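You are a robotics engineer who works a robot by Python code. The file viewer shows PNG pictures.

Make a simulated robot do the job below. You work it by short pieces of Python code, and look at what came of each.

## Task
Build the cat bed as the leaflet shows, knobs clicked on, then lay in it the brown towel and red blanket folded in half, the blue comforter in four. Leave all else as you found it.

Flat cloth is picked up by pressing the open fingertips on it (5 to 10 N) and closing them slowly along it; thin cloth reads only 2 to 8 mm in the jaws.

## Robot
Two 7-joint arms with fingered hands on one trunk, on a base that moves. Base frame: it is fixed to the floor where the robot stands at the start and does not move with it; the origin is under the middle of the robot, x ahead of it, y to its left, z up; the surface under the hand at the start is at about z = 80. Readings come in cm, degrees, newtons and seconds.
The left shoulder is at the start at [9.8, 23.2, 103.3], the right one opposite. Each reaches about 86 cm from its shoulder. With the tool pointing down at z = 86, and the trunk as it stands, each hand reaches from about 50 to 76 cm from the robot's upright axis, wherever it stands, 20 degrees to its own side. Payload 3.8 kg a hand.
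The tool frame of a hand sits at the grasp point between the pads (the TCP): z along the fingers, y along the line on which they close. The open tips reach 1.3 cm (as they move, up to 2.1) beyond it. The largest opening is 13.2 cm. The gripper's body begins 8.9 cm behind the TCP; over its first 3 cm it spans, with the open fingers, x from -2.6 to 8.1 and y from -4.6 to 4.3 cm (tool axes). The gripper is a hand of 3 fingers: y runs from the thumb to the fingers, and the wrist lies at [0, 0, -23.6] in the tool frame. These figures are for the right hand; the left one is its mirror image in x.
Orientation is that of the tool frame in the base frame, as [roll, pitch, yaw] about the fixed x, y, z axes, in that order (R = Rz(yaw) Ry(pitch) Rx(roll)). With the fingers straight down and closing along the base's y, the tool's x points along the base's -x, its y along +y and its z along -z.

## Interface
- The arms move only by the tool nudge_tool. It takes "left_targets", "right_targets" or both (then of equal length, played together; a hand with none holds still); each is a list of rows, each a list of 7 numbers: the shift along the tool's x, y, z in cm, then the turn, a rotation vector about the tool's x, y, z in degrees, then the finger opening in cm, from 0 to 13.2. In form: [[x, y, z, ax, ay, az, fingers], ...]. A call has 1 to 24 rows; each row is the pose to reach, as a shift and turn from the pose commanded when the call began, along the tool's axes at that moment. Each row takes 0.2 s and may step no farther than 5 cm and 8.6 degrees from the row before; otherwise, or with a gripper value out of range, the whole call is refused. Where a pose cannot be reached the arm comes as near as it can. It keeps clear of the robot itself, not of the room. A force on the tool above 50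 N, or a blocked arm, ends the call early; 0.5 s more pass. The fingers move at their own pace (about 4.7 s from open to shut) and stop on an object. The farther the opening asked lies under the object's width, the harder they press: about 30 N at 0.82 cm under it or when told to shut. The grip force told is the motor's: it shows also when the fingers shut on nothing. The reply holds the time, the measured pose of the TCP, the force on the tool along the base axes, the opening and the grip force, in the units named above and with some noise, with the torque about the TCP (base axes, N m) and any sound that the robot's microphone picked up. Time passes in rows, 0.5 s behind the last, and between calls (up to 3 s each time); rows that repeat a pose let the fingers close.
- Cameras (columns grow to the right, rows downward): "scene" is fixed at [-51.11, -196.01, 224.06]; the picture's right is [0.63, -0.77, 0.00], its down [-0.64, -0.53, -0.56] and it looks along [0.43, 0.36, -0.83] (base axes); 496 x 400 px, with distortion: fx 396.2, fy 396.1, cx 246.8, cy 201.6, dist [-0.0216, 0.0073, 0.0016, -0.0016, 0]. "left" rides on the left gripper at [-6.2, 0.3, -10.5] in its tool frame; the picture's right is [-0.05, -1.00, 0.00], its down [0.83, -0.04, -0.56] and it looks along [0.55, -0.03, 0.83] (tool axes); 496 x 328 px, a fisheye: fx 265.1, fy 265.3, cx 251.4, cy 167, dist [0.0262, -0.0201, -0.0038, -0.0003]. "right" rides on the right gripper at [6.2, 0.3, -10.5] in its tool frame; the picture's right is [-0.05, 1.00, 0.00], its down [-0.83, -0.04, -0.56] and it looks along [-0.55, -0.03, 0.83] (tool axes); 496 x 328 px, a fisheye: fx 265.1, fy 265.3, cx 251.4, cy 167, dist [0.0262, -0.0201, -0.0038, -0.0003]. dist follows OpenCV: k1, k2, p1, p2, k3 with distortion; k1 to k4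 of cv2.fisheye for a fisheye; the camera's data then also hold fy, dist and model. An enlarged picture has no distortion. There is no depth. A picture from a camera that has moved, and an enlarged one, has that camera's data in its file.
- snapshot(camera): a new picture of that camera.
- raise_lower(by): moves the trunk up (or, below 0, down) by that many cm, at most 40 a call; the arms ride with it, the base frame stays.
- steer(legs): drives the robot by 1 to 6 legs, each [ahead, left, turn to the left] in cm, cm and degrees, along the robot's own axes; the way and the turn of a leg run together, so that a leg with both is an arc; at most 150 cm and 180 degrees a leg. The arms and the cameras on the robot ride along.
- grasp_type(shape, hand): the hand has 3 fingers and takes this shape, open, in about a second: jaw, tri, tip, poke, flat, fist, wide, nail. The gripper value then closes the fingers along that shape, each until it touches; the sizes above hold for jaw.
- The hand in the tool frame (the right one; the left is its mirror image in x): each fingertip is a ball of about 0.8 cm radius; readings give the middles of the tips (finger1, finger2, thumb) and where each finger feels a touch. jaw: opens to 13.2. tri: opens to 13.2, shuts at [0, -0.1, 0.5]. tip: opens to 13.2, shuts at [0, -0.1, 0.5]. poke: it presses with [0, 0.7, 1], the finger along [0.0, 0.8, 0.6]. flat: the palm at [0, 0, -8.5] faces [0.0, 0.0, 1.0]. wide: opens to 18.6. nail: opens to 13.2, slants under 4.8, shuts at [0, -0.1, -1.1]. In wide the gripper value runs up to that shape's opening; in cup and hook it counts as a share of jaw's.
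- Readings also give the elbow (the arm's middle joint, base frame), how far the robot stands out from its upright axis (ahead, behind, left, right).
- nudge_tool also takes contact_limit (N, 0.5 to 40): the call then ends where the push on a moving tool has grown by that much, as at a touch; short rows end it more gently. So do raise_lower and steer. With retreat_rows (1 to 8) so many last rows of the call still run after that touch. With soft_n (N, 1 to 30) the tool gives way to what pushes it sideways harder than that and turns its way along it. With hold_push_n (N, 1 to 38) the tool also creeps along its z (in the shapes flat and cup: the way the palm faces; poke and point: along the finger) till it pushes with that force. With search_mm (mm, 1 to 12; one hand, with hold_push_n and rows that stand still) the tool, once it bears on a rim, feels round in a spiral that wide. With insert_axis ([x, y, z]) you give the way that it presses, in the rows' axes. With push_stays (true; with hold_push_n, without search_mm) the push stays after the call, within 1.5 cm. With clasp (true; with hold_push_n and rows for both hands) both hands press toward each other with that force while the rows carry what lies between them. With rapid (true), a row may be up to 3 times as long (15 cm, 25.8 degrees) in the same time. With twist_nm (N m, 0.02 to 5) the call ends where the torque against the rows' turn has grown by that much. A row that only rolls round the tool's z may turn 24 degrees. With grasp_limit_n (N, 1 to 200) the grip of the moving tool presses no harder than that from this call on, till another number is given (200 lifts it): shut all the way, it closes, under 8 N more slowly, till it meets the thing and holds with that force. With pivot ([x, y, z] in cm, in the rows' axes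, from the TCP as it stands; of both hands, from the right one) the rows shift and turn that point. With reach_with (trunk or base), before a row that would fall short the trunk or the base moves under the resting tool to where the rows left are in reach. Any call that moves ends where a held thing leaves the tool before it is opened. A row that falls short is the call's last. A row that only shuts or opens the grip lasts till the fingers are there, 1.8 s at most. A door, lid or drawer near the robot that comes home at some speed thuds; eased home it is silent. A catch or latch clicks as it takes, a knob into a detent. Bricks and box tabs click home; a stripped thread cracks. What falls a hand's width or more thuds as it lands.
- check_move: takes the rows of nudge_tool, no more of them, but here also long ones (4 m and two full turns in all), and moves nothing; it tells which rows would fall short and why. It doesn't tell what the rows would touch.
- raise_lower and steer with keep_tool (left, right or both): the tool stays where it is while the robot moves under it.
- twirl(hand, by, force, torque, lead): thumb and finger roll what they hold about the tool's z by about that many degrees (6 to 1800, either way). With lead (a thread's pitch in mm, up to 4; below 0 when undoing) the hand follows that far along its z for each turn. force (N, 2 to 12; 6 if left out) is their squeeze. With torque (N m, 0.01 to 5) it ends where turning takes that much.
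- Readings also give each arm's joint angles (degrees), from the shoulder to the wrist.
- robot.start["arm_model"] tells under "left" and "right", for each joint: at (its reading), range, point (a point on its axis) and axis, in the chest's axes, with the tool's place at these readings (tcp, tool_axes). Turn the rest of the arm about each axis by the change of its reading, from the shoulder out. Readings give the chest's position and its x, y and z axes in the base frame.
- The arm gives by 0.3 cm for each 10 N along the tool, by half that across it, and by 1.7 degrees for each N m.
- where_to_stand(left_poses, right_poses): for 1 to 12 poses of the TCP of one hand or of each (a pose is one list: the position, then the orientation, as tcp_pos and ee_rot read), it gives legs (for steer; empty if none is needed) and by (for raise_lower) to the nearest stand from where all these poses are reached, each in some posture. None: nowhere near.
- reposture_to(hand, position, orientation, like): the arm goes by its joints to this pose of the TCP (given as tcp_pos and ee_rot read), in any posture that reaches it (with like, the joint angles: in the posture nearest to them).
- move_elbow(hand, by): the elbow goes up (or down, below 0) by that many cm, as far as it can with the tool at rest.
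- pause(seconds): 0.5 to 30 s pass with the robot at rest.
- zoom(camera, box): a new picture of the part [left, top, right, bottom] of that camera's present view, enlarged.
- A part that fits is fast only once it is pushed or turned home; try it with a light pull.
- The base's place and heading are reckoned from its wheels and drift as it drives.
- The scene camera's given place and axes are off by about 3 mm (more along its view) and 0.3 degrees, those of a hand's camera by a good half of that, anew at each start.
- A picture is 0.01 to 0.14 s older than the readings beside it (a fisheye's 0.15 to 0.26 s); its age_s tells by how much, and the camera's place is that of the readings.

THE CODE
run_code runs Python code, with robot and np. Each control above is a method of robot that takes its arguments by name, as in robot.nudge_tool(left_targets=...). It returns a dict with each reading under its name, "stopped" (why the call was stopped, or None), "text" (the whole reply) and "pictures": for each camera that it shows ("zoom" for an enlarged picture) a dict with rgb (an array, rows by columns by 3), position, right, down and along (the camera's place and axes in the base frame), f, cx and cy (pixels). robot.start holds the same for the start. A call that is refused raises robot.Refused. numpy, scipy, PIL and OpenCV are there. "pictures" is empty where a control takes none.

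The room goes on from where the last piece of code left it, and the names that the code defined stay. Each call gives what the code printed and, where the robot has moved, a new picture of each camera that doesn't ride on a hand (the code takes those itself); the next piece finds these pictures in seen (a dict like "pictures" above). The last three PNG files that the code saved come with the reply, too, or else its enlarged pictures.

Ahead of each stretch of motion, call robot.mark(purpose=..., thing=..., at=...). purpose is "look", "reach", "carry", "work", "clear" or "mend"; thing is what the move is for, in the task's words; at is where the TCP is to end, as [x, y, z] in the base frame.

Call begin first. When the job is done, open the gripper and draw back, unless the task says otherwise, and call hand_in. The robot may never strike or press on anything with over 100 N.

Request:
begin()

```text
The code runs in /workdir/runs/start0.
t: 0.0
left_tcp_pos: [43.46, -5.59, 98.53]
left_ee_rot: [179.8, 0.0, -180.0]
left_wrist_force: [0.0, 0.0, 0.0]
left_wrist_torque: [0.0, 0.0, 0.0]
left_grip_width: 13.2
left_finger_force: 0.0
left_shape: jaw
left_fingertips: [[-1.23, 7.42, 0.44], [1.18, 7.43, 0.52], [-0.04, -7.49, 0.39]]
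left_joint angles: [142.9, 36.7, -73.2, 89.5, -66.1, 98.6, -2.9]
left_elbow: [39.32, 23.38, 116.71]
right_tcp_pos: [28.64, -41.65, 99.83]
right_ee_rot: [-179.9, 0.5, 179.9]
right_wrist_force: [0.0, 0.0, 0.0]
right_wrist_torque: [0.0, 0.0, 0.0]
right_grip_width: 13.2
right_finger_force: 0.0
right_shape: jaw
right_fingertips: [[1.17, 7.37, 0.48], [-1.24, 7.33, 0.52], [-0.03, -7.47, 0.36]]
right_joint angles: [-60.0, 90.4, 121.7, 121.9, -58.6, 108.3, 123.4]
right_elbow: [3.91, -54.81, 112.5]
trunk travel left (down, up): [-31.9, 16.2]
robot x, y, heading: [0.02, -0.31, 0.0]
stands out: [52.0, 28.0, 31.0, 62.0]
chest position: [5.2, 0.01, 101.99]
chest axes: [[0.8544, 0.0, -0.5196], [0.0, 1.0, 0.0], [0.5196, 0.0, 0.8544]]
at 0 s; pictures: scene
```

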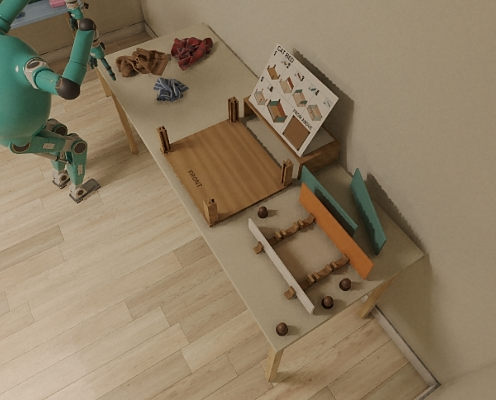

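```python
from PIL import Image
import os
print(os.getcwd())
print(robot.start.keys())
print(robot.start['text'] if 'text' in robot.start else '')
def save(p,name,scale=1):
    im=Image.fromarray(np.asarray(p['rgb']).astype(np.uint8))
    if scale!=1: im=im.resize((int(im.width*scale),int(im.height*scale)),Image.LANCZOS)
    im.save(name)
z=robot.zoom(camera='scene',box=[240,35,350,165])
p=z['pictures']['zoom']
print({k:(v if k!='rgb' else v.shape) for k,v in p.items()})
save(p,'leaf.png',2)
print({k:(v if k!='rgb' else v.shape) for k,v in robot.start['pictures']['scene'].items()})
print(robot.start['arm_model'])
```

```text
/workdir/runs/start0
dict_keys(['stopped', 'text', 't', 'left_tcp_pos', 'left_ee_rot', 'left_wrist_force', 'left_wrist_torque', 'left_grip_width', 'left_finger_force', 'left_shape', 'left_fingertips', 'left_joint angles', 'left_elbow', 'right_tcp_pos', 'right_ee_rot', 'right_wrist_force', 'right_wrist_torque', 'right_grip_width', 'right_finger_force', 'right_shape', 'right_fingertips', 'right_joint angles', 'right_elbow', 'trunk travel left (down, up)', 'robot x, y, heading', 'stands out', 'chest position', 'chest axes', 'pictures', 'arm_model'])
t: 0.0
left_tcp_pos: [43.46, -5.59, 98.53]
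left_ee_rot: [179.8, 0.0, -180.0]
left_wrist_force: [0.0, 0.0, 0.0]
left_wrist_torque: [0.0, 0.0, 0.0]
left_grip_width: 13.2
left_finger_force: 0.0
left_shape: jaw
left_fingertips: [[-1.23, 7.42, 0.44], [1.18, 7.43, 0.52], [-0.04, -7.49, 0.39]]
left_joint angles: [142.9, 36.7, -73.2, 89.5, -66.1, 98.6, -2.9]
left_elbow: [39.32, 23.38, 116.71]
right_tcp_pos: [28.64, -41.65, 99.83]
right_ee_rot: [-179.9, 0.5, 179.9]
right_wrist_force: [0.0, 0.0, 0.0]
right_wrist_torque: [0.0, 0.0, 0.0]
right_grip_width: 13.2
right_finger_force: 0.0
right_shape: jaw
right_fingertips: [[1.17, 7.37, 0.48], [-1.24, 7.33, 0.52], [-0.03, -7.47, 0.36]]
right_joint angles: [-60.0, 90.4, 121.7, 121.9, -58.6, 108.3, 123.4]
right_elbow: [3.91, -54.81, 112.5]
trunk travel left (down, up): [-31.9, 16.2]
robot x, y, heading: [0.02, -0.31, 0.0]
stands out: [52.0, 28.0, 31.0, 62.0]
chest position: [5.2, 0.01, 101.99]
chest axes: [[0.8544, 0.0, -0.5196], [0.0, 1.0, 0.0], [0.5196, 0.0, 0.8544]]
{'position': array([ -51.11, -196.01,  224.06]), 'right': array([ 0.6349, -0.7726,  0.    ]), 'down': array([-0.6405, -0.5263, -0.5593]), 'along': array([ 0.4321,  0.3551, -0.829 ]), 'f': 1189.0, 'cx': 101.9, 'cy': 504.0, 'age_s': 0.044, 'rgb': (394, 496, 3)}
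{'position': array([ -51.11, -196.01,  224.06]), 'right': array([ 0.6349, -0.7726,  0.    ]), 'down': array([-0.6405, -0.5263, -0.5593]), 'along': array([ 0.4321,  0.3551, -0.829 ]), 'f': 396.2, 'cx': 246.8, 'cy': 201.6, 'fy': 396.1, 'dist': array([-0.0216,  0.0073,  0.0016, -0.0016,  0.    ]), 'model': 'radial', 'age_s': 0.044, 'rgb': (400, 496, 3)}
{'left': {'at': [142.87, 36.67, -73.22, 89.46, -66.09, 98.6, -2.93], 'range': [[-66.0, 170.0], [-23.0, 147.0], [-147.0, 147.0], [2.0, 144.0], [-164.0, 164.0], [-115.0, 115.0], [-172.0, 172.0]], 'point': [[2.0, 17.39, 0.0], [3.23, 23.21, 3.5], [8.74, 24.14, 11.4], [21.47, 23.39, 30.25], [22.85, 14.3, 34.1], [22.2, -5.7, 37.15], [25.05, -5.68, 32.45]], 'axis': [[0.0, -0.9553, -0.2955], [-0.7973, -0.1784, 0.5766], [-0.569, -0.0965, -0.8166], [0.8215, -0.1119, -0.5592], [0.032, 0.9881, -0.1507], [0.8534, 0.0514, 0.5187], [-0.5192, -0.0042, 0.8547]], 'slides': [False, False, False, False, False, False, False], 'tcp': [34.47, -5.6, 16.95], 'tool_axes': [[-0.8547, -0.0004, -0.5192], [-0.0025, 1.0, 0.0034], [0.5192, 0.0042, -0.8547]]}, 'right': {'at': [-60.02, 90.38, 121.67, 121.92, -58.63, 108.28, 123.43], 'range': [[-66.0, 170.0], [-23.0, 147.0], [-147.0, 147.0], [2.0, 144.0], [-164.0, 164.0], [-115.0, 115.0], [-172.0, 172.0]], 'point': [[2.0, -17.39, 0.0], [0.23, -23.99, 0.97], [-2.19, -33.25, 2.38], [-6.53, -54.79, 8.29], [-1.62, -52.19, 16.57], [8.67, -41.61, 30.42], [11.57, -41.62, 25.75]], 'axis': [[0.0, -0.9553, 0.2955], [-0.4998, 0.256, 0.8275], [-0.2505, -0.9572, 0.1448], [-0.8607, 0.2887, 0.4194], [0.5087, 0.5228, 0.6841], [-0.4666, 0.8351, -0.2913], [0.5275, -0.0016, -0.8495]], 'slides': [False, False, False, False, False, False, False], 'tcp': [21.14, -41.65, 10.34], 'tool_axes': [[-0.8495, 0.001, -0.5275], [0.0017, 1.0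, -0.0008], [0.5275, -0.0016, -0.8495]]}}
at 0 s; pictures: leaf.png
```

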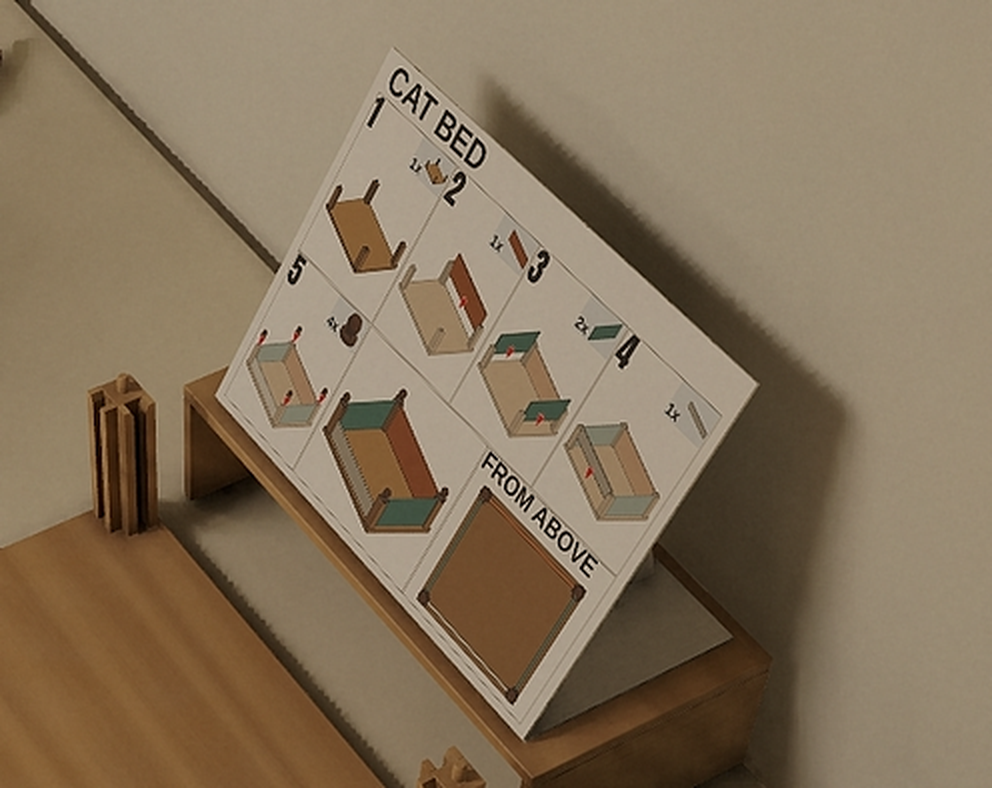

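```python
import cv2
def Z(box,cam='scene'):
    return robot.zoom(camera=cam,box=box)['pictures']['zoom']
def ray(p,u,v):
    x=(u-p['cx'])/p['f']; y=(v-p['cy'])/p.get('fy',p['f'])
    if 'dist' in p:
        K=np.array([[p['f'],0,p['cx']],[0,p.get('fy',p['f']),p['cy']],[0,0,1]],float)
        pts=np.array([[[u,v]]],float)
        if p.get('model')=='radial':
            x,y=cv2.undistortPoints(pts,K,np.array(p['dist'],float))[0,0]
        else:
            x,y=cv2.fisheye.undistortPoints(pts,K,np.array(p['dist'],float)[:4].reshape(4,1))[0,0]
    d=x*np.array(p['right'])+y*np.array(p['down'])+np.array(p['along'])
    return np.array(p['position'],float),d/np.linalg.norm(d)
def hit(p,u,v,z):
    o,d=ray(p,u,v); return o+d*(z-o[2])/d[2]
def proj(p,P):
    P=np.atleast_2d(np.array(P,float))-np.array(p['position'])
    c=np.stack([P@np.array(p['right']),P@np.array(p['down']),P@np.array(p['along'])],-1)
    x=c[:,0]/c[:,2]; y=c[:,1]/c[:,2]
    if 'dist' in p:
        k=np.array(p['dist'],float)
        if p.get('model')=='radial':
            r2=x*x+y*y; s=1+k[0]*r2+k[1]*r2**2+k[4]*r2**3
            x,y=x*s+2*k[2]*x*y+k[3]*(r2+2*x*x), y*s+k[2]*(r2+2*y*y)+2*k[3]*x*y
        else:
            rr=np.hypot(c[:,0],c[:,1]); th=np.arctan2(rr,c[:,2]); td=th*(1+k[0]*th**2+k[1]*th**4+k[2]*th**6+k[3]*th**8)
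            x=c[:,0]/np.maximum(rr,1e-9)*td; y=c[:,1]/np.maximum(rr,1e-9)*td
    return np.stack([p['cx']+p['f']*x,p['cy']+p.get('fy',p['f'])*y],-1)
S0=robot.start['pictures']['scene']
a=Z([255,45,335,110]); b=Z([245,80,325,160])
print(a['rgb'].shape,a['f'],b['rgb'].shape,b['f'])
save(a,'a.png',2.5); save(b,'b.png',2.5)
save(S0,'s.png',2.5)
```

```text
(394, 496, 3) 2372.0 (394, 496, 3) 1938.1
at 0 s; pictures: a.png, b.png, s.png
```

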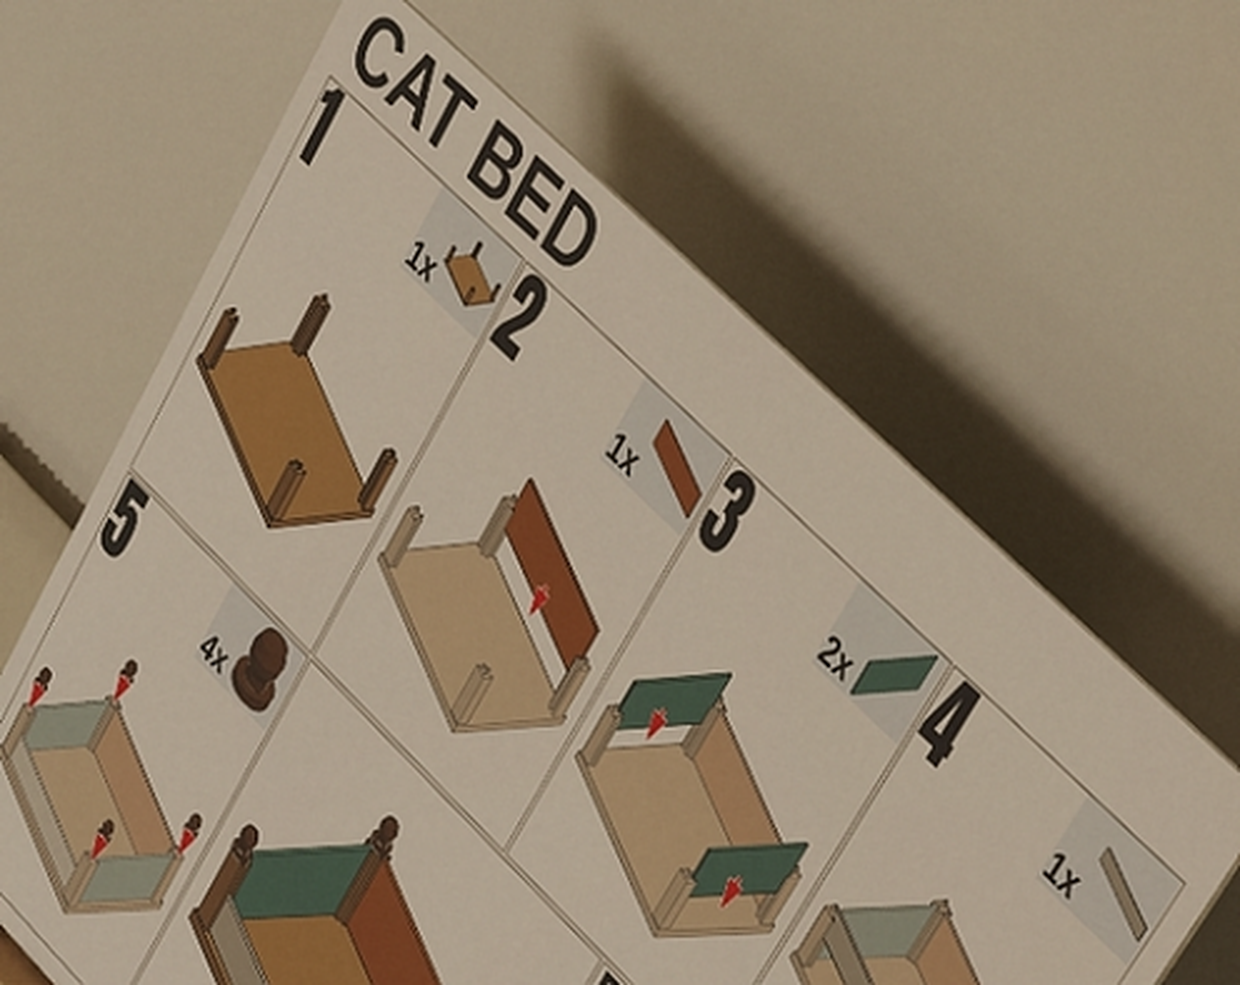

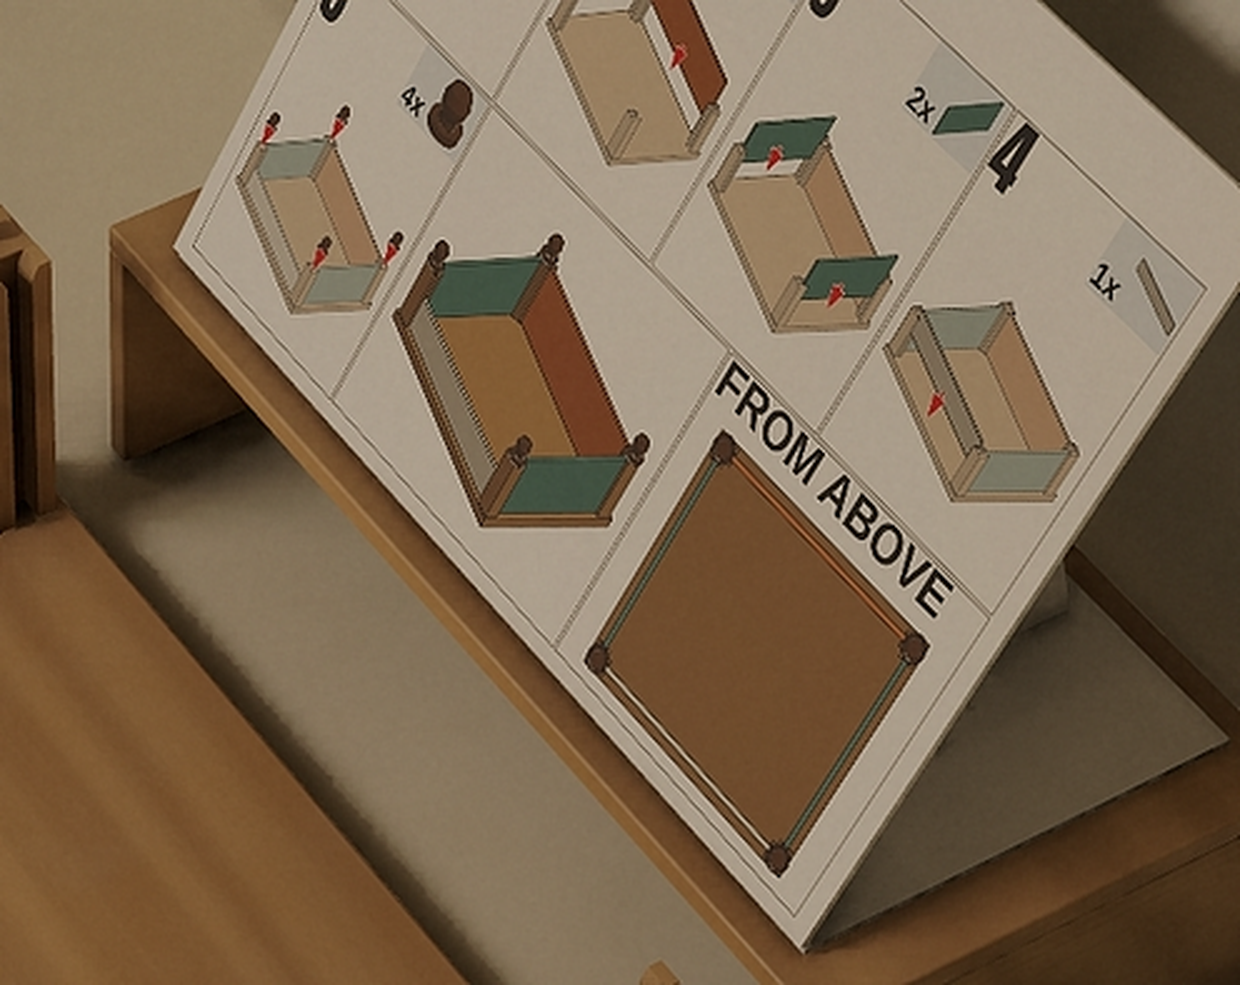

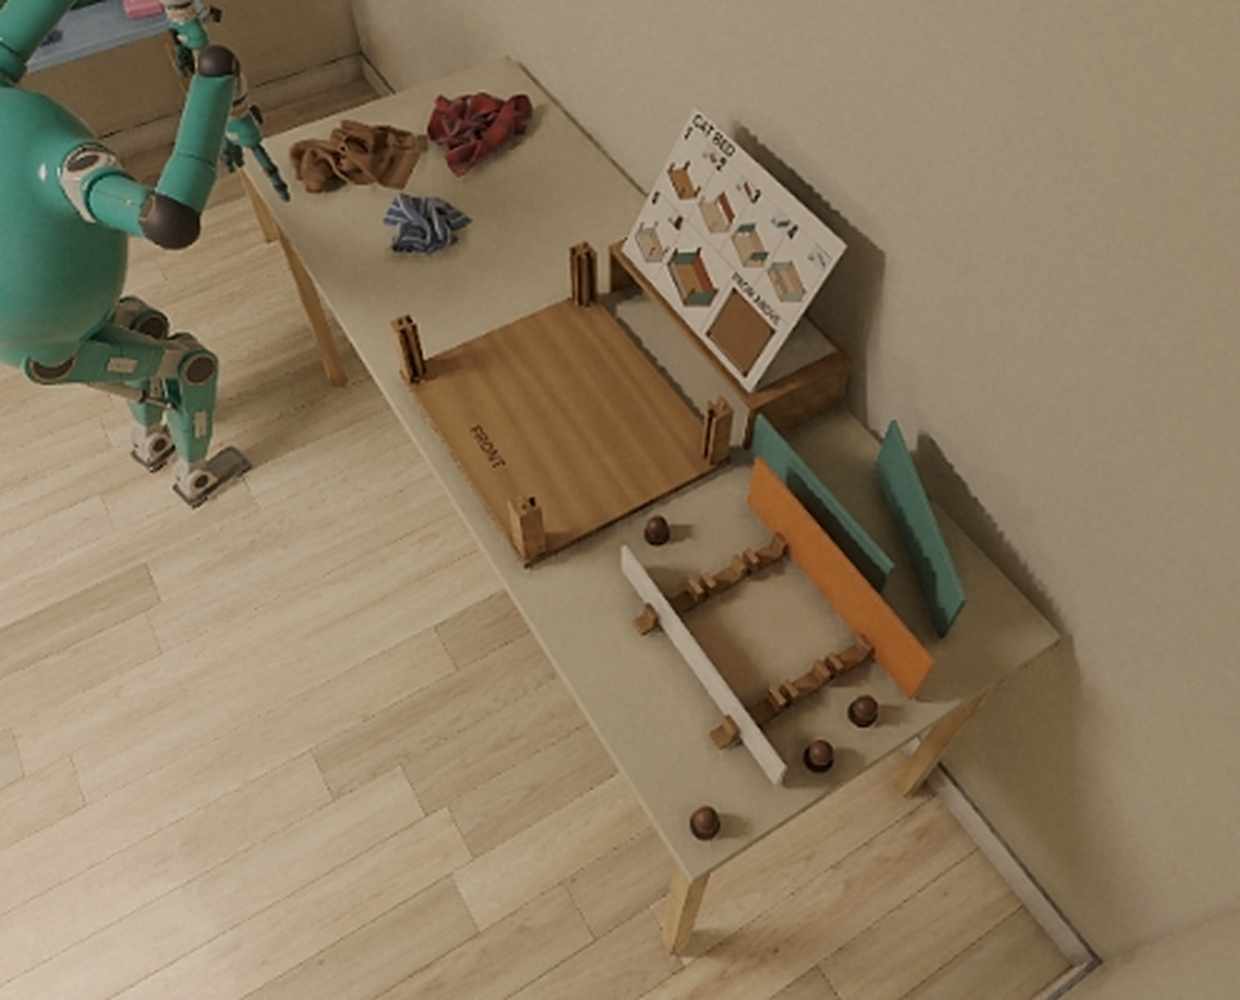

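```python
a=Z([270,155,400,285]); b=Z([225,200,385,345]); c=Z([150,85,305,235])
save(a,'a.png',2.5); save(b,'b.png',2.5); save(c,'c.png',2.5)
Zrack,Zrack2,Zbase=a,b,c
```

```text
at 0 s; pictures: a.png, b.png, c.png
```

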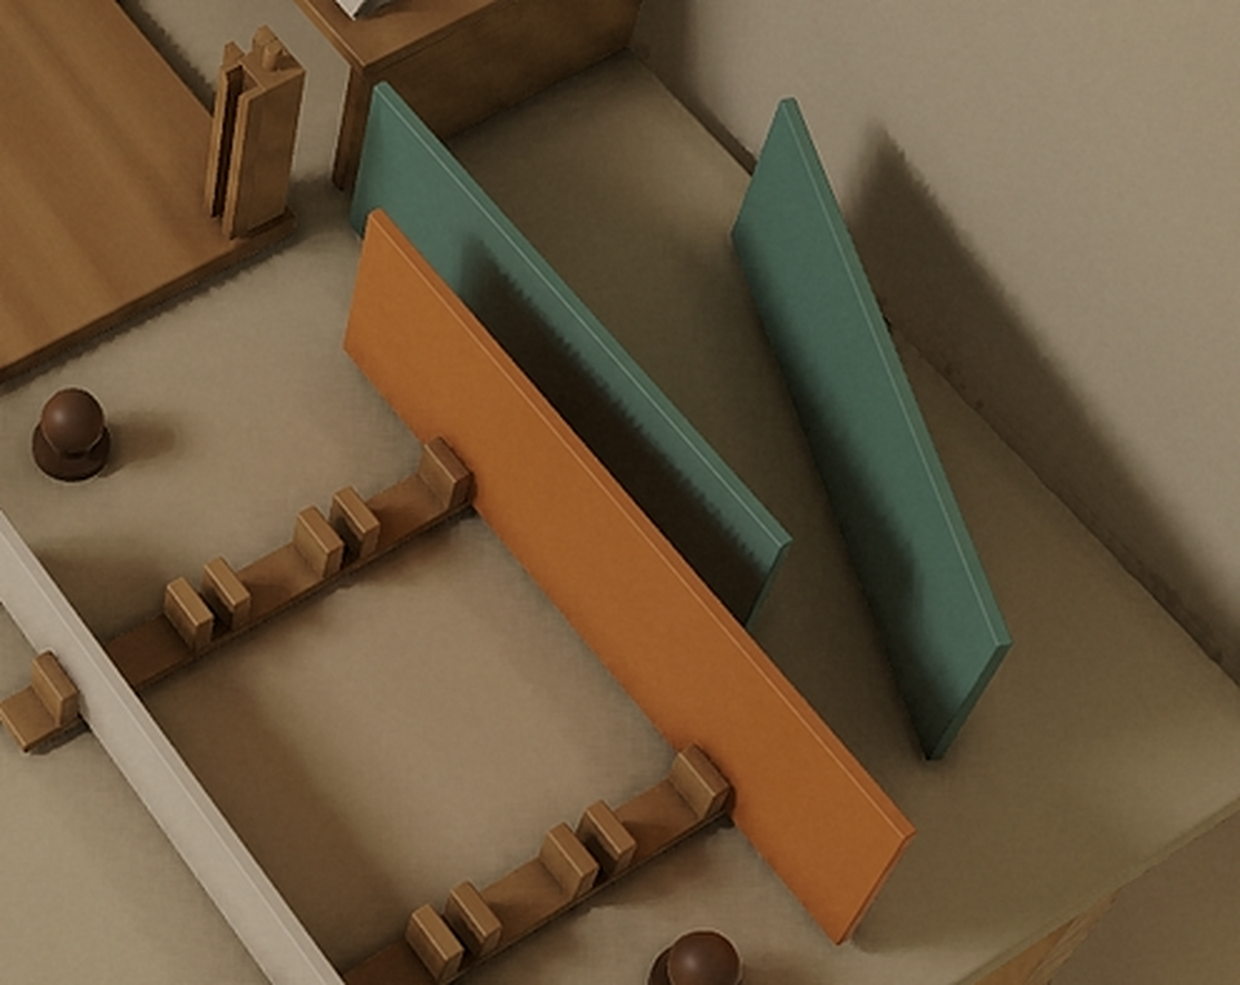

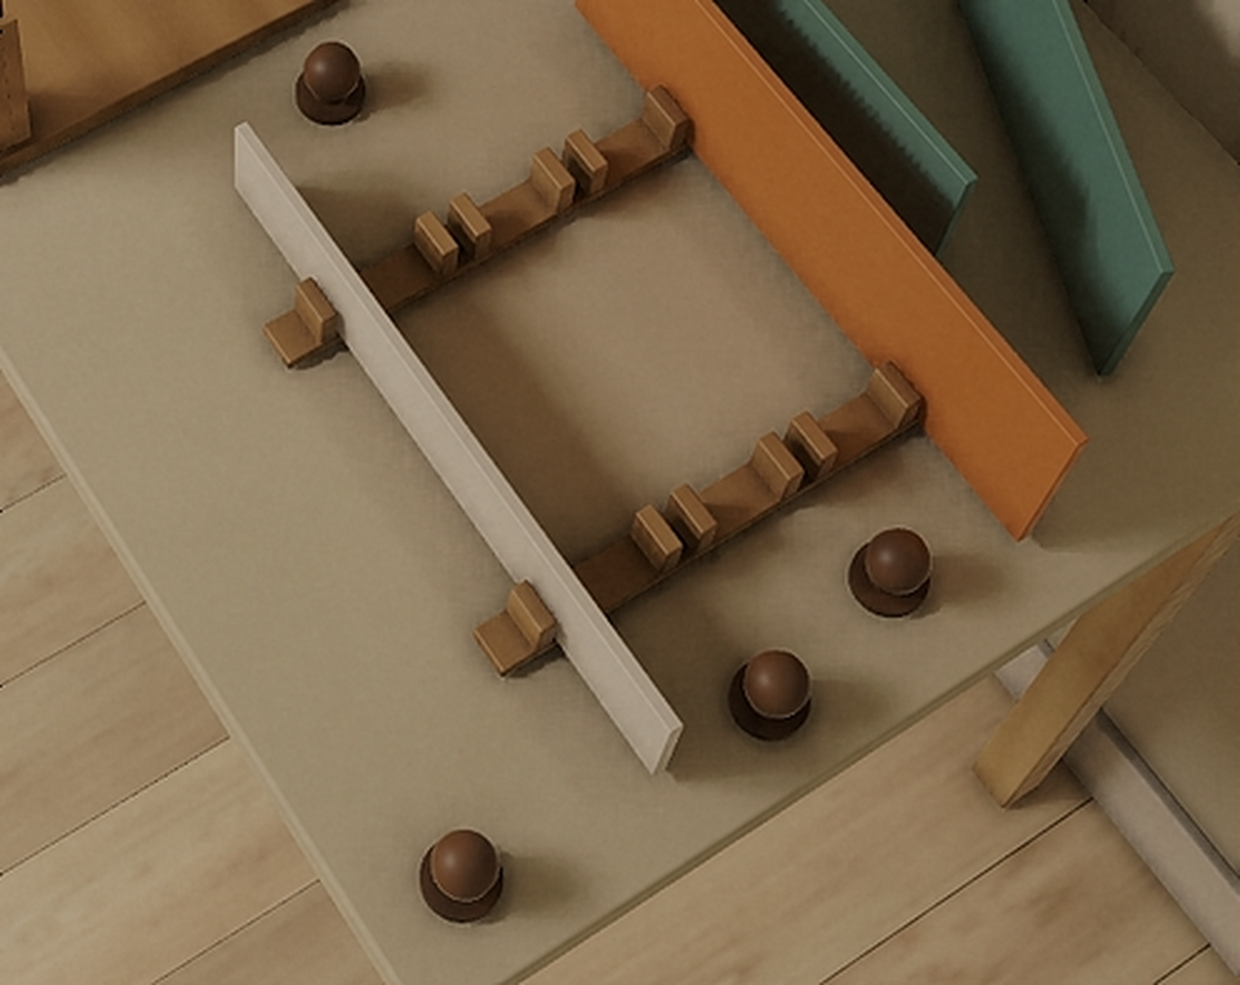

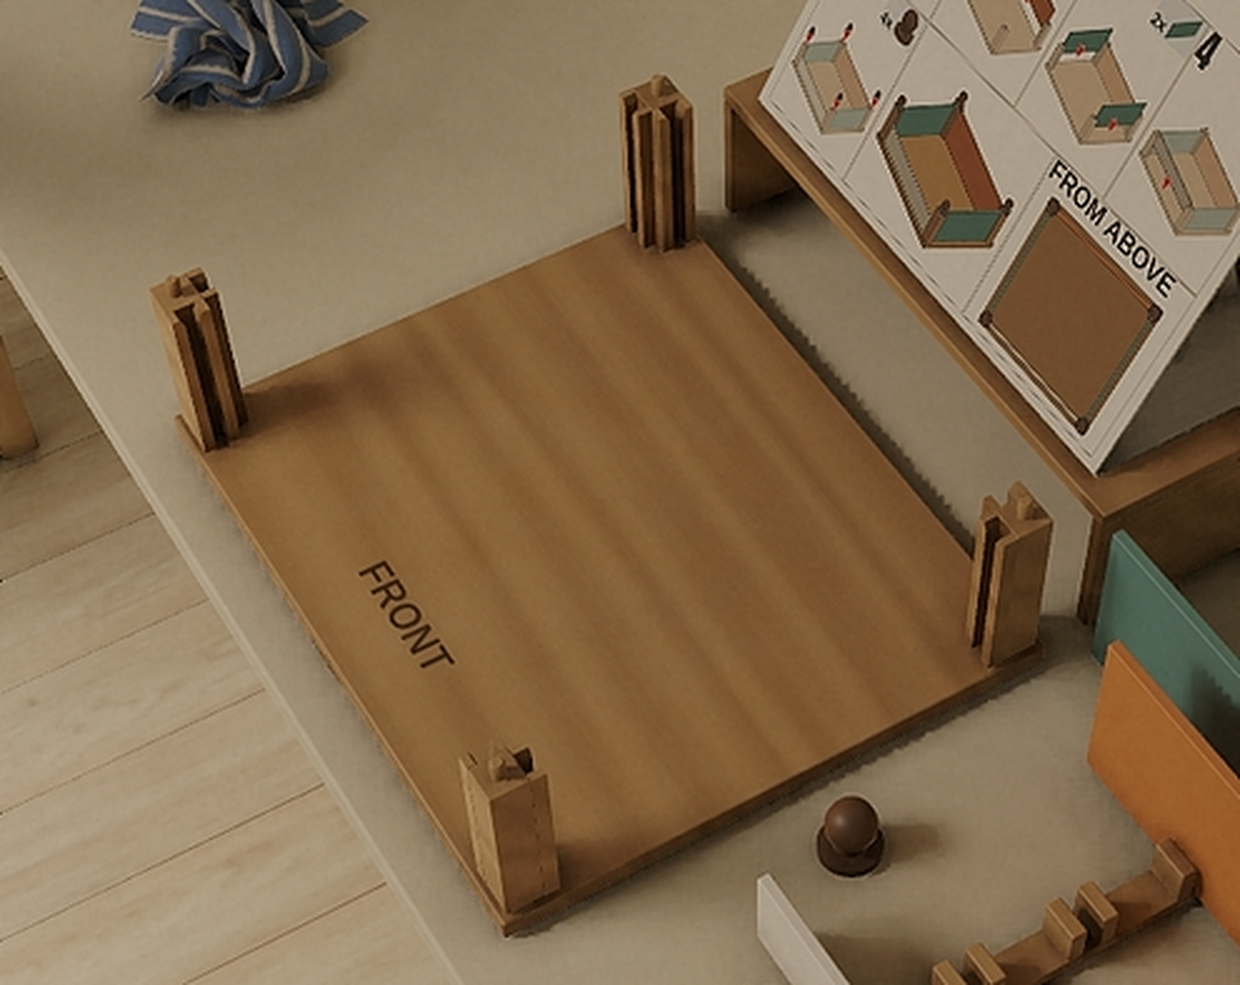

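```python
a=Z([105,20,225,115]); save(a,'a.png',2.5); Zcl=a
L0=robot.snapshot(camera='left')['pictures']['left']; R0=robot.snapshot(camera='right')['pictures']['right']
save(L0,'b.png',2); save(R0,'c.png',2)
print({k:(v if k!='rgb' else v.shape) for k,v in L0.items()})
print({k:(v if k!='rgb' else v.shape) for k,v in R0.items()})
for n,(u,v) in dict(tabFL=(247,140),tabBL=(513,58),tabBR=(1060,638),tabFR=(693,879)).items():
    print(n,hit(S0,u/2.5,v/2.5,80).round(1))
```

```text
{'position': array([ 49.61,  -5.39, 108.97]), 'right': array([ 0.0512, -0.9987, -0.0042]), 'down': array([-0.831 , -0.0451,  0.5545]), 'along': array([-0.5539, -0.0249, -0.8322]), 'f': 265.1, 'cx': 251.4, 'cy': 167.0, 'fy': 265.3, 'dist': array([ 0.0262, -0.0201, -0.0038, -0.0003]), 'model': 'fisheye', 'age_s': 0.188, 'rgb': (328, 496, 3)}
{'position': array([ 22.51, -41.25, 110.25]), 'right': array([ 5.380e-02,  9.986e-01, -8.000e-04]), 'down': array([ 0.8247, -0.044 ,  0.5639]), 'along': array([ 0.5631, -0.031 , -0.8258]), 'f': 265.1, 'cx': 251.4, 'cy': 167.0, 'fy': 265.3, 'dist': array([ 0.0262, -0.0201, -0.0038, -0.0003]), 'model': 'fisheye', 'age_s': 0.206, 'rgb': (328, 496, 3)}
tabFL [48.7 -1.5 80. ]
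tabBL [113.  -27.1  80. ]
tabBR [  49.3 -206.2   80. ]
tabFR [ -18.2 -182.7   80. ]
at 0 s; pictures: a.png, b.png, c.png
```

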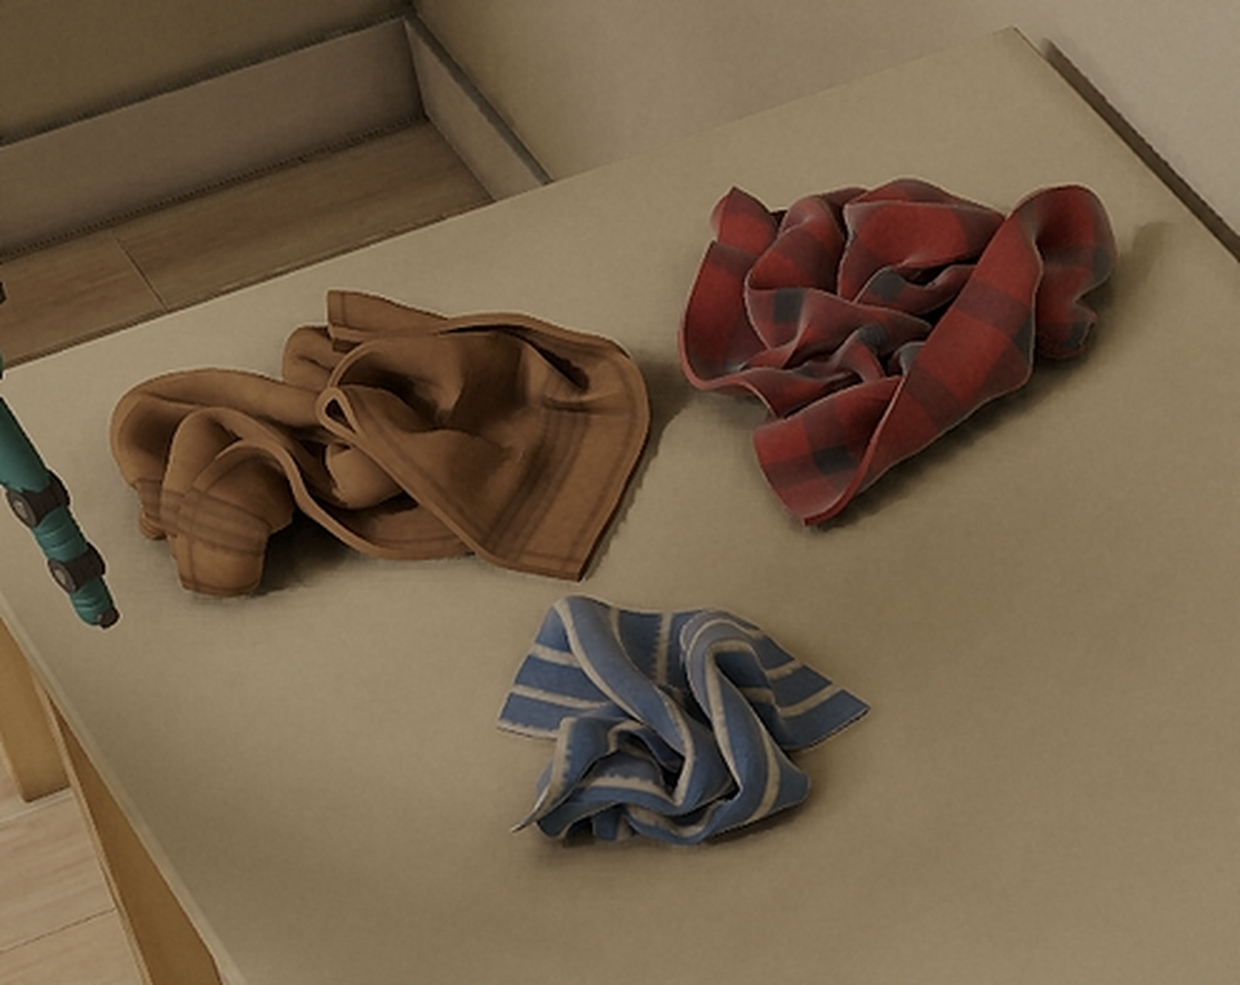

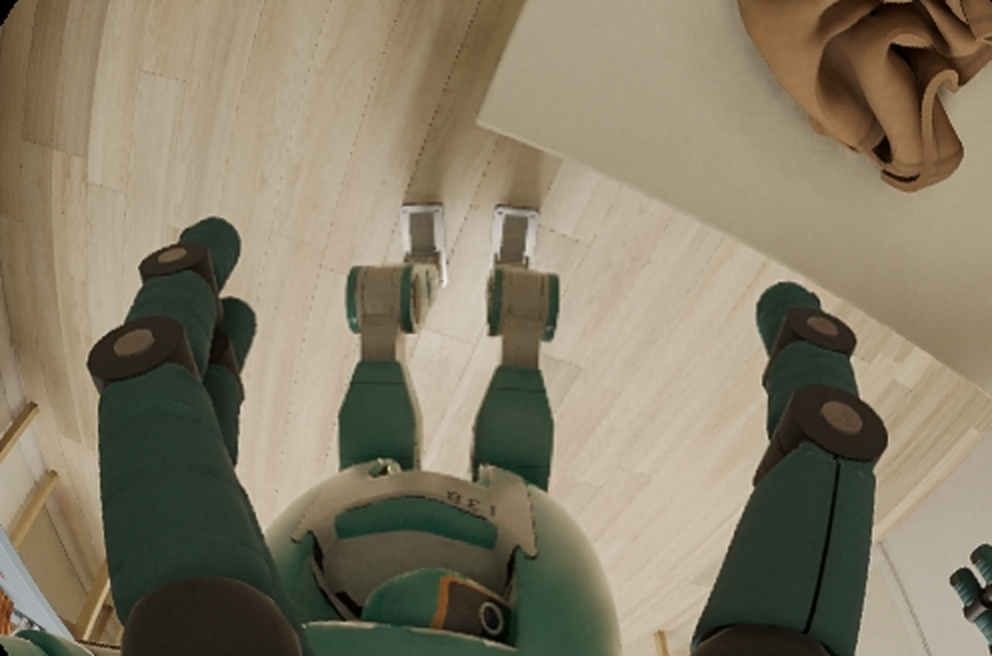

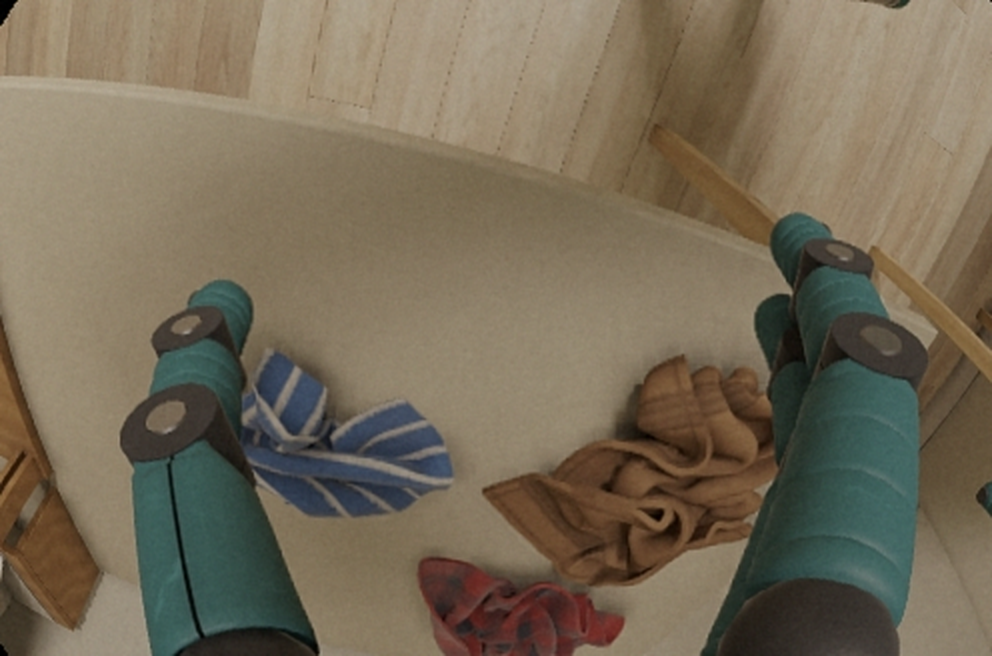

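```python
def tri(rays):
    A=np.zeros((3,3)); b=np.zeros(3)
    for o,d in rays:
        M=np.eye(3)-np.outer(d,d); A+=M; b+=M@o
    P=np.linalg.solve(A,b)
    return P,[float(np.linalg.norm(np.cross(P-o,d)).round(2)) for o,d in rays]
s=2.5
def zr(p,u,v,s=2.5): return ray(p,(u+0.5)/s-0.5,(v+0.5)/s-0.5)
def zh(p,u,v,z,s=2.5): return hit(p,(u+0.5)/s-0.5,(v+0.5)/s-0.5,z)
print('towel corner',tri([zr(Zcl,581,579),zr(R0,483,491,2)]))
print('blue corner',tri([zr(Zcl,513,830),zr(R0,273,351,2)]))
print('corner',tri([zr(L0,477,123,2),zr(R0,935,327,2)]))
print(zh(L0,477,123,80,2))
zz=Z([80,35,140,83]); save(zz,'a.png',2.5)
for n,(u,v) in dict(BL=(1013,29),left=(0,372),front=(0,600),front2=(245,984)).items(): print(n,zh(Zcl,u,v,80))
```

```text
towel corner (array([ 57.96082603, -44.87596982,  81.75417773]), [0.1, 0.1])
blue corner (array([ 41.3466823 , -57.79149196,  83.14877115]), [0.13, 0.13])
corner (array([44.1848643 , -4.30636343, 79.98597004]), [0.28, 0.28])
[43.95848647 -4.1327867  80.        ]
BL [112.79244287 -25.42437163  80.        ]
left [50.99422889 -3.99096554 80.        ]
front [ 38.13112783 -19.76788058  80.        ]
front2 [ 26.88583854 -52.68832017  80.        ]
at 0 s; pictures: a.png
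```

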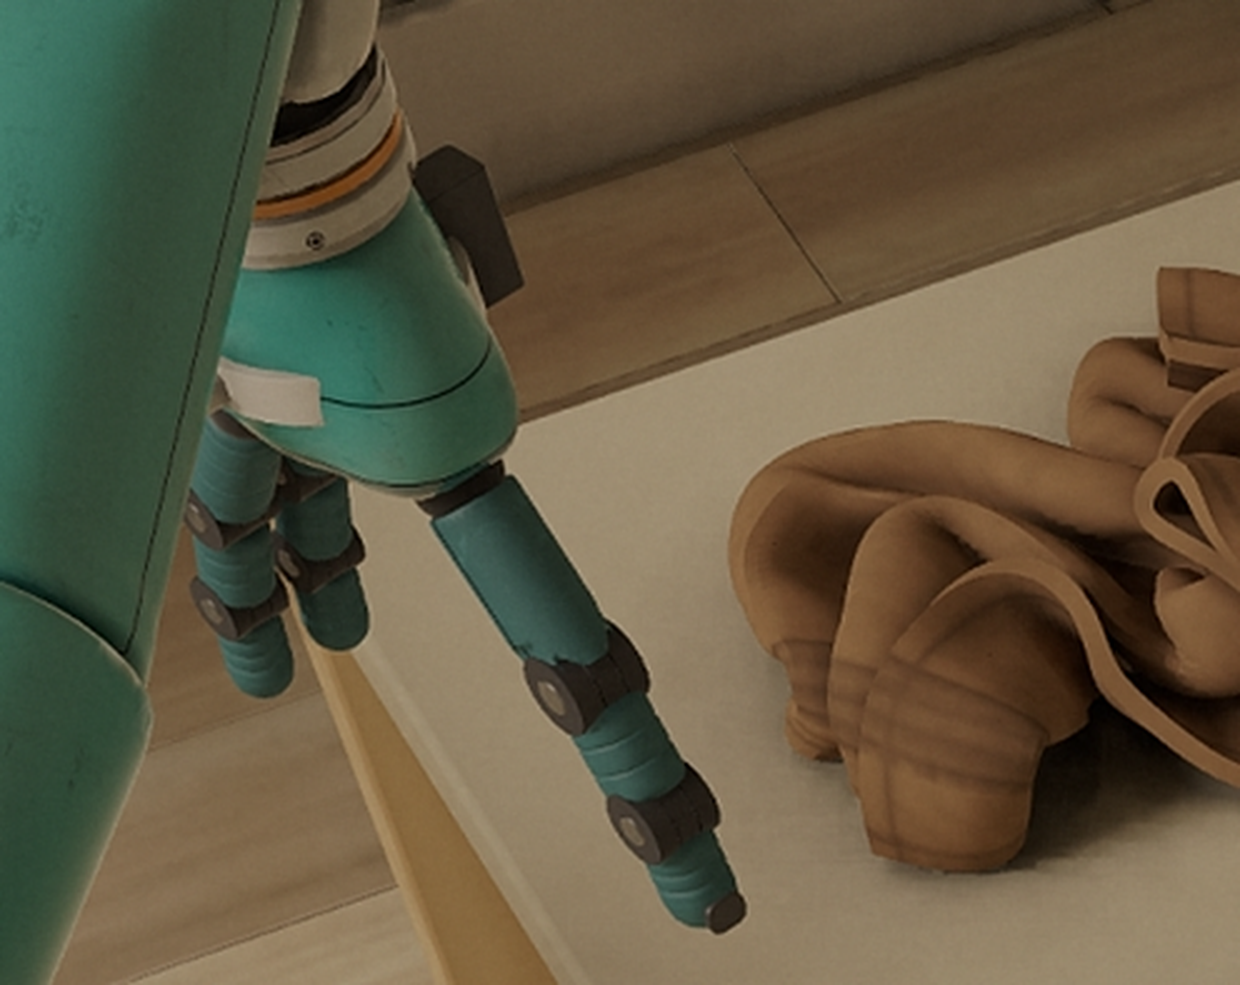

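```python
from scipy.spatial.transform import Rotation as Rot
from scipy.optimize import least_squares
from PIL import ImageDraw
np.set_printoptions(precision=2,suppress=True,linewidth=160)
TY=-19.2; TO=np.array([44.0,-4.2,0])
RT=Rot.from_euler('z',TY,degrees=True).as_matrix()
def toT(P): return (np.array(P,float)-TO)@RT
def fromT(P): return np.array(P,float)@RT.T+TO
def ortho(p,xr,yr,z=80,res=0.1,grid=5,f=None):
    f=f or fromT
    xs=np.arange(xr[1],xr[0],-res); ys=np.arange(yr[1],yr[0],-res)
    X,Y=np.meshgrid(xs,ys,indexing='ij')
    P=f(np.stack([X.ravel(),Y.ravel(),np.full(X.size,z)],-1))
    uv=proj(p,P).reshape(X.shape+(2,)).astype(np.float32)
    im=cv2.remap(np.asarray(p['rgb']).astype(np.uint8),uv[...,0],uv[...,1],cv2.INTER_CUBIC)
    im=Image.fromarray(im); d=ImageDraw.Draw(im,'RGBA')
    if grid:
        for x in np.arange(np.ceil(xr[0]/grid)*grid,xr[1],grid):
            r=(xr[1]-x)/res; d.line([(0,r),(im.width,r)],fill=(255,255,255,50)); d.text((2,r-10),'%g'%x,fill=(255,255,0,255))
        for y in np.arange(np.ceil(yr[0]/grid)*grid,yr[1],grid):
            c=(yr[1]-y)/res; d.line([(c,0),(c,im.height)],fill=(255,255,255,50)); d.text((c+2,2),'%g'%y,fill=(255,255,0,255))
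    return im
big=Z([80,10,440,370])
ortho(big,(-10,80),(-200,10),res=0.15,grid=10).save('a.png')
# base
for n,(u,v) in dict(FR=(506,927),BR=(1043,648),FL=(176,418)).items(): print('base',n,toT(zh(Zbase,u,v,81.2)), 'bottom',toT(zh(Zbase,u,v+11,80)))
def vert(p,b,t,z0=80,s=2.5):
    B=zh(p,*b,z0,s); o,d=zr(p,*t,s)
    # height on the vertical through B closest to the ray
    k=((B-o)[:2]@d[:2])/(d[:2]@d[:2]); Q=o+k*d
    return toT(B),round(Q[2]-z0,2),round(np.linalg.norm((Q-B)[:2]),2)
print('orange R',vert(Zrack,(838,943),(906,838),80.8))
print('orange L',vert(Zrack,(344,346),(369,214),80.8))
print('teal2 R',vert(Zrack,(926,759),(1000,647),80))
print('teal2 L',vert(Zrack,(731,235),(780,101),80))
print('teal1 L',vert(Zrack,(351,220),(375,87),80))
print('white R',vert(Zrack2,(653,773),(670,733),80.8))
print('white L',vert(Zrack2,(235,185),(235,128),80.8))
print('post FR',vert(Zbase,(509,911),(492,797),81.2))
print('post BR',vert(Zbase,(990,667),(1003,541),81.2))
```

```text
base FR [   3.96 -132.62   81.2 ] bottom [   3.83 -132.67   80.  ]
base BR [  45.94 -132.28   81.2 ] bottom [  46.01 -132.38   80.  ]
base FL [  3.9  -82.13  81.2 ] bottom [  3.71 -82.02  80.  ]
orange R (array([  43.34, -184.38,   80.8 ]), np.float64(12.74), np.float64(0.11))
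orange L (array([  43.31, -141.22,   80.8 ]), np.float64(12.77), np.float64(0.03))
teal2 R (array([  54.65, -178.65,   80.  ]), np.float64(12.75), np.float64(0.25))
teal2 L (array([  68.12, -146.33,   80.  ]), np.float64(12.72), np.float64(0.01))
teal1 L (array([  49.39, -133.6 ,   80.  ]), np.float64(12.58), np.float64(0.04))
white R (array([  17.55, -184.42,   80.8 ]), np.float64(6.47), np.float64(0.03))
white L (array([  17.47, -141.31,   80.8 ]), np.float64(6.73), np.float64(0.02))
post FR (array([   4.69, -131.67,   81.2 ]), np.float64(13.28), np.float64(0.01))
post BR (array([  41.93, -131.72,   81.2 ]), np.float64(13.56), np.float64(0.22))
at 0 s; pictures: a.png
```

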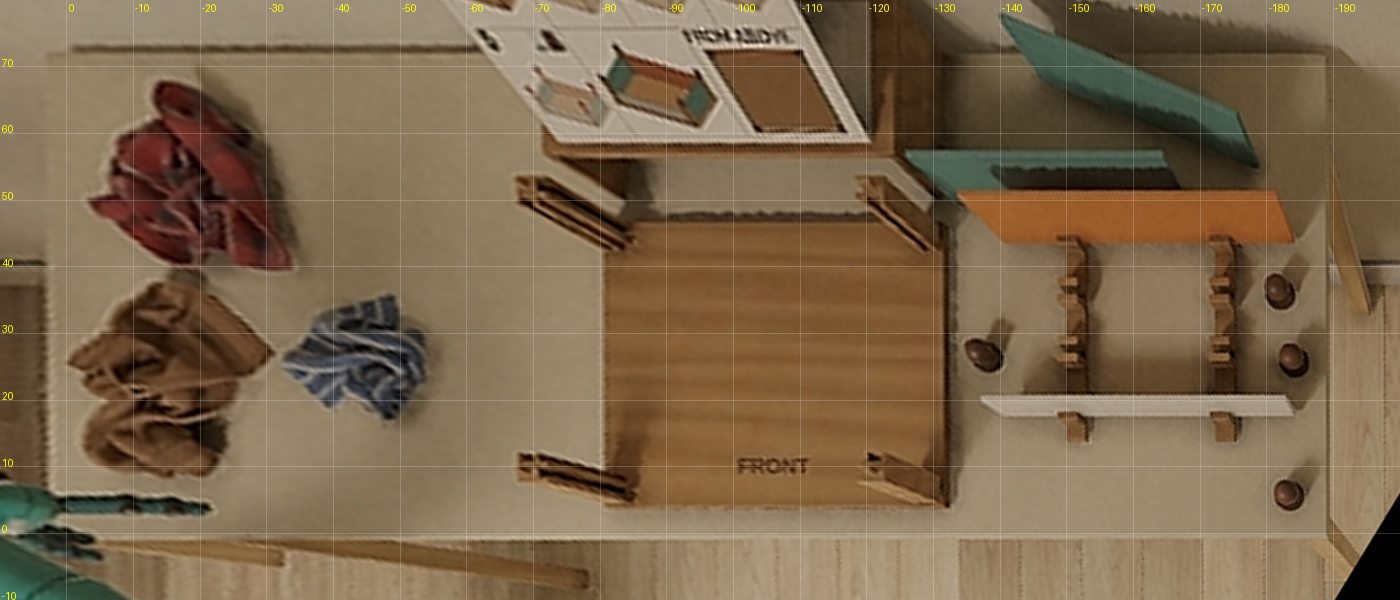

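```python
AM=robot.start['arm_model']
ST=dict(robot.start)
def fk_chest(h,q,full=False):
    m=AM[h]; R=np.eye(3); t=np.zeros(3); pts=[]; axs=[]
    for i in range(7):
        p=np.array(m['point'][i]); a=np.array(m['axis'][i]); a=a/np.linalg.norm(a)
        pts.append(R@p+t); axs.append(R@a)
        Ri=Rot.from_rotvec(a*np.radians(q[i]-m['at'][i])).as_matrix()
        t=R@(p-Ri@p)+t; R=R@Ri
    P=R@np.array(m['tcp'])+t; Rt=R@np.array(m['tool_axes']).T
    return (P,Rt,np.array(pts),np.array(axs)) if full else (P,Rt)
def chest(st=None):
    st=st or ST
    return np.array(st['chest position']),np.array(st['chest axes']).T
def fk(h,q,ch=None):
    c,Rc=ch or chest(); P,R=fk_chest(h,q); return c+Rc@P,Rc@R
def Rm(e): return Rot.from_euler('xyz',e,degrees=True).as_matrix()
def Eu(R): return Rot.from_matrix(R).as_euler('xyz',degrees=True)
for h in ('left','right'):
    P,R=fk(h,ST[h+'_joint angles']); print(P,Eu(R))
    P,R,pts,axs=fk_chest(h,ST[h+'_joint angles'],True); c,Rc=chest(); print(c+pts@Rc.T)
def down(yawT,frame='T'):
    # tool pointing down; yaw of the ee in the table frame
    return Rm([180,0,yawT+(TY if frame=='T' else 0)])
def pose(PT,R): return list(np.round(fromT(PT),2))+list(np.round(Eu(R),2))
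for name,ps in dict(orange=[pose([43.8,-162.8,91],down(90)),pose([43.5,-107.3,91],down(90)),pose([43.5,-107.3,107],down(90))],
                    teal2=[pose([61.8,-162.6,91],down(90))],teal1=[pose([50,-151,91],down(90))]).items():
    r=robot.where_to_stand(right_poses=ps); print(name,r)
```

```text
[43.45 -5.58 98.59] [ 179.78    0.02 -179.97]
[[  6.91  17.4  100.95]
 [  9.78  23.22 103.3 ]
 [ 18.59  24.15 107.19]
 [ 39.25  23.41 116.7 ]
 [ 42.43  14.32 119.28]
 [ 43.45  -5.68 122.23]
 [ 43.44  -5.66 116.73]]
[ 28.64 -41.63  99.86] [-179.93    0.55  180.  ]
[[  6.91 -17.38 100.95]
 [  5.9  -23.98 102.7 ]
 [  4.57 -33.24 105.16]
 [  3.94 -54.78 112.46]
 [ 12.43 -52.18 117.  ]
 [ 28.41 -41.6  123.5 ]
 [ 28.46 -41.6  118.  ]]
orange {'stopped': None, 'text': 'legs: [[0.0, -105.0, 0.0], [0.0, 0.0, 15.0]]\nby: 10.0', 'legs': [[0.0, -105.0, 0.0], [0.0, 0.0, 15.0]], 'by': 10.0, 'pictures': {}}
teal2 {'stopped': None, 'text': 'legs: None\nby: None', 'legs': None, 'by': None, 'pictures': {}}
teal1 {'stopped': None, 'text': 'legs: [[0.0, -105.0, 0.0], [0.0, 0.0, 15.0]]\nby: 10.0', 'legs': [[0.0, -105.0, 0.0], [0.0, 0.0, 15.0]], 'by': 10.0, 'pictures': {}}
at 0 s; pictures: scene
```

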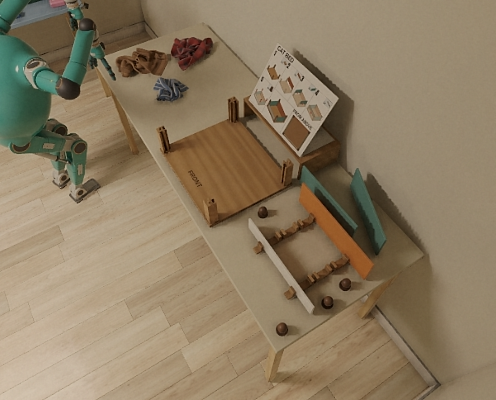

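```python
zr_=Z([0,0,200,215]); save(zr_,'a.png',2.5)
print('toe',zh(L0,515,207,2,2),zh(L0,422,205,2,2))
print(tri([zr(L0,540,207,2),ray(S0,100,187)]))
print(tri([zr(L0,557,272,2),ray(S0,86,146)]))
r=robot.check_move(right_targets=[[0,0,0,0,0,0,13.2]]); print(r)
print(toT([0,0,0]))
```

```text
toe [11.  -9.4  2. ] [10.61 10.44  2.  ]
(array([ 10.28, -14.32,   1.21]), [0.85, 0.85])
(array([ 14.28, -14.27,  39.98]), [0.84, 0.84])
{'stopped': None, 'text': 'every row is in reach\nright fingertips at the last pose, as now bent (base frame): [[27.5, -34.2, 99.3], [29.9, -34.2, 99.3], [28.6, -49.1, 99.4]]', 'every row is in reach': '', 'right fingertips at the last pose, as now bent (base frame)': [[27.5, -34.2, 99.3], [29.9, -34.2, 99.3], [28.6, -49.1, 99.4]], 'pictures': {}}
[-42.93 -10.5    0.  ]
at 0 s; pictures: scene, a.png
```

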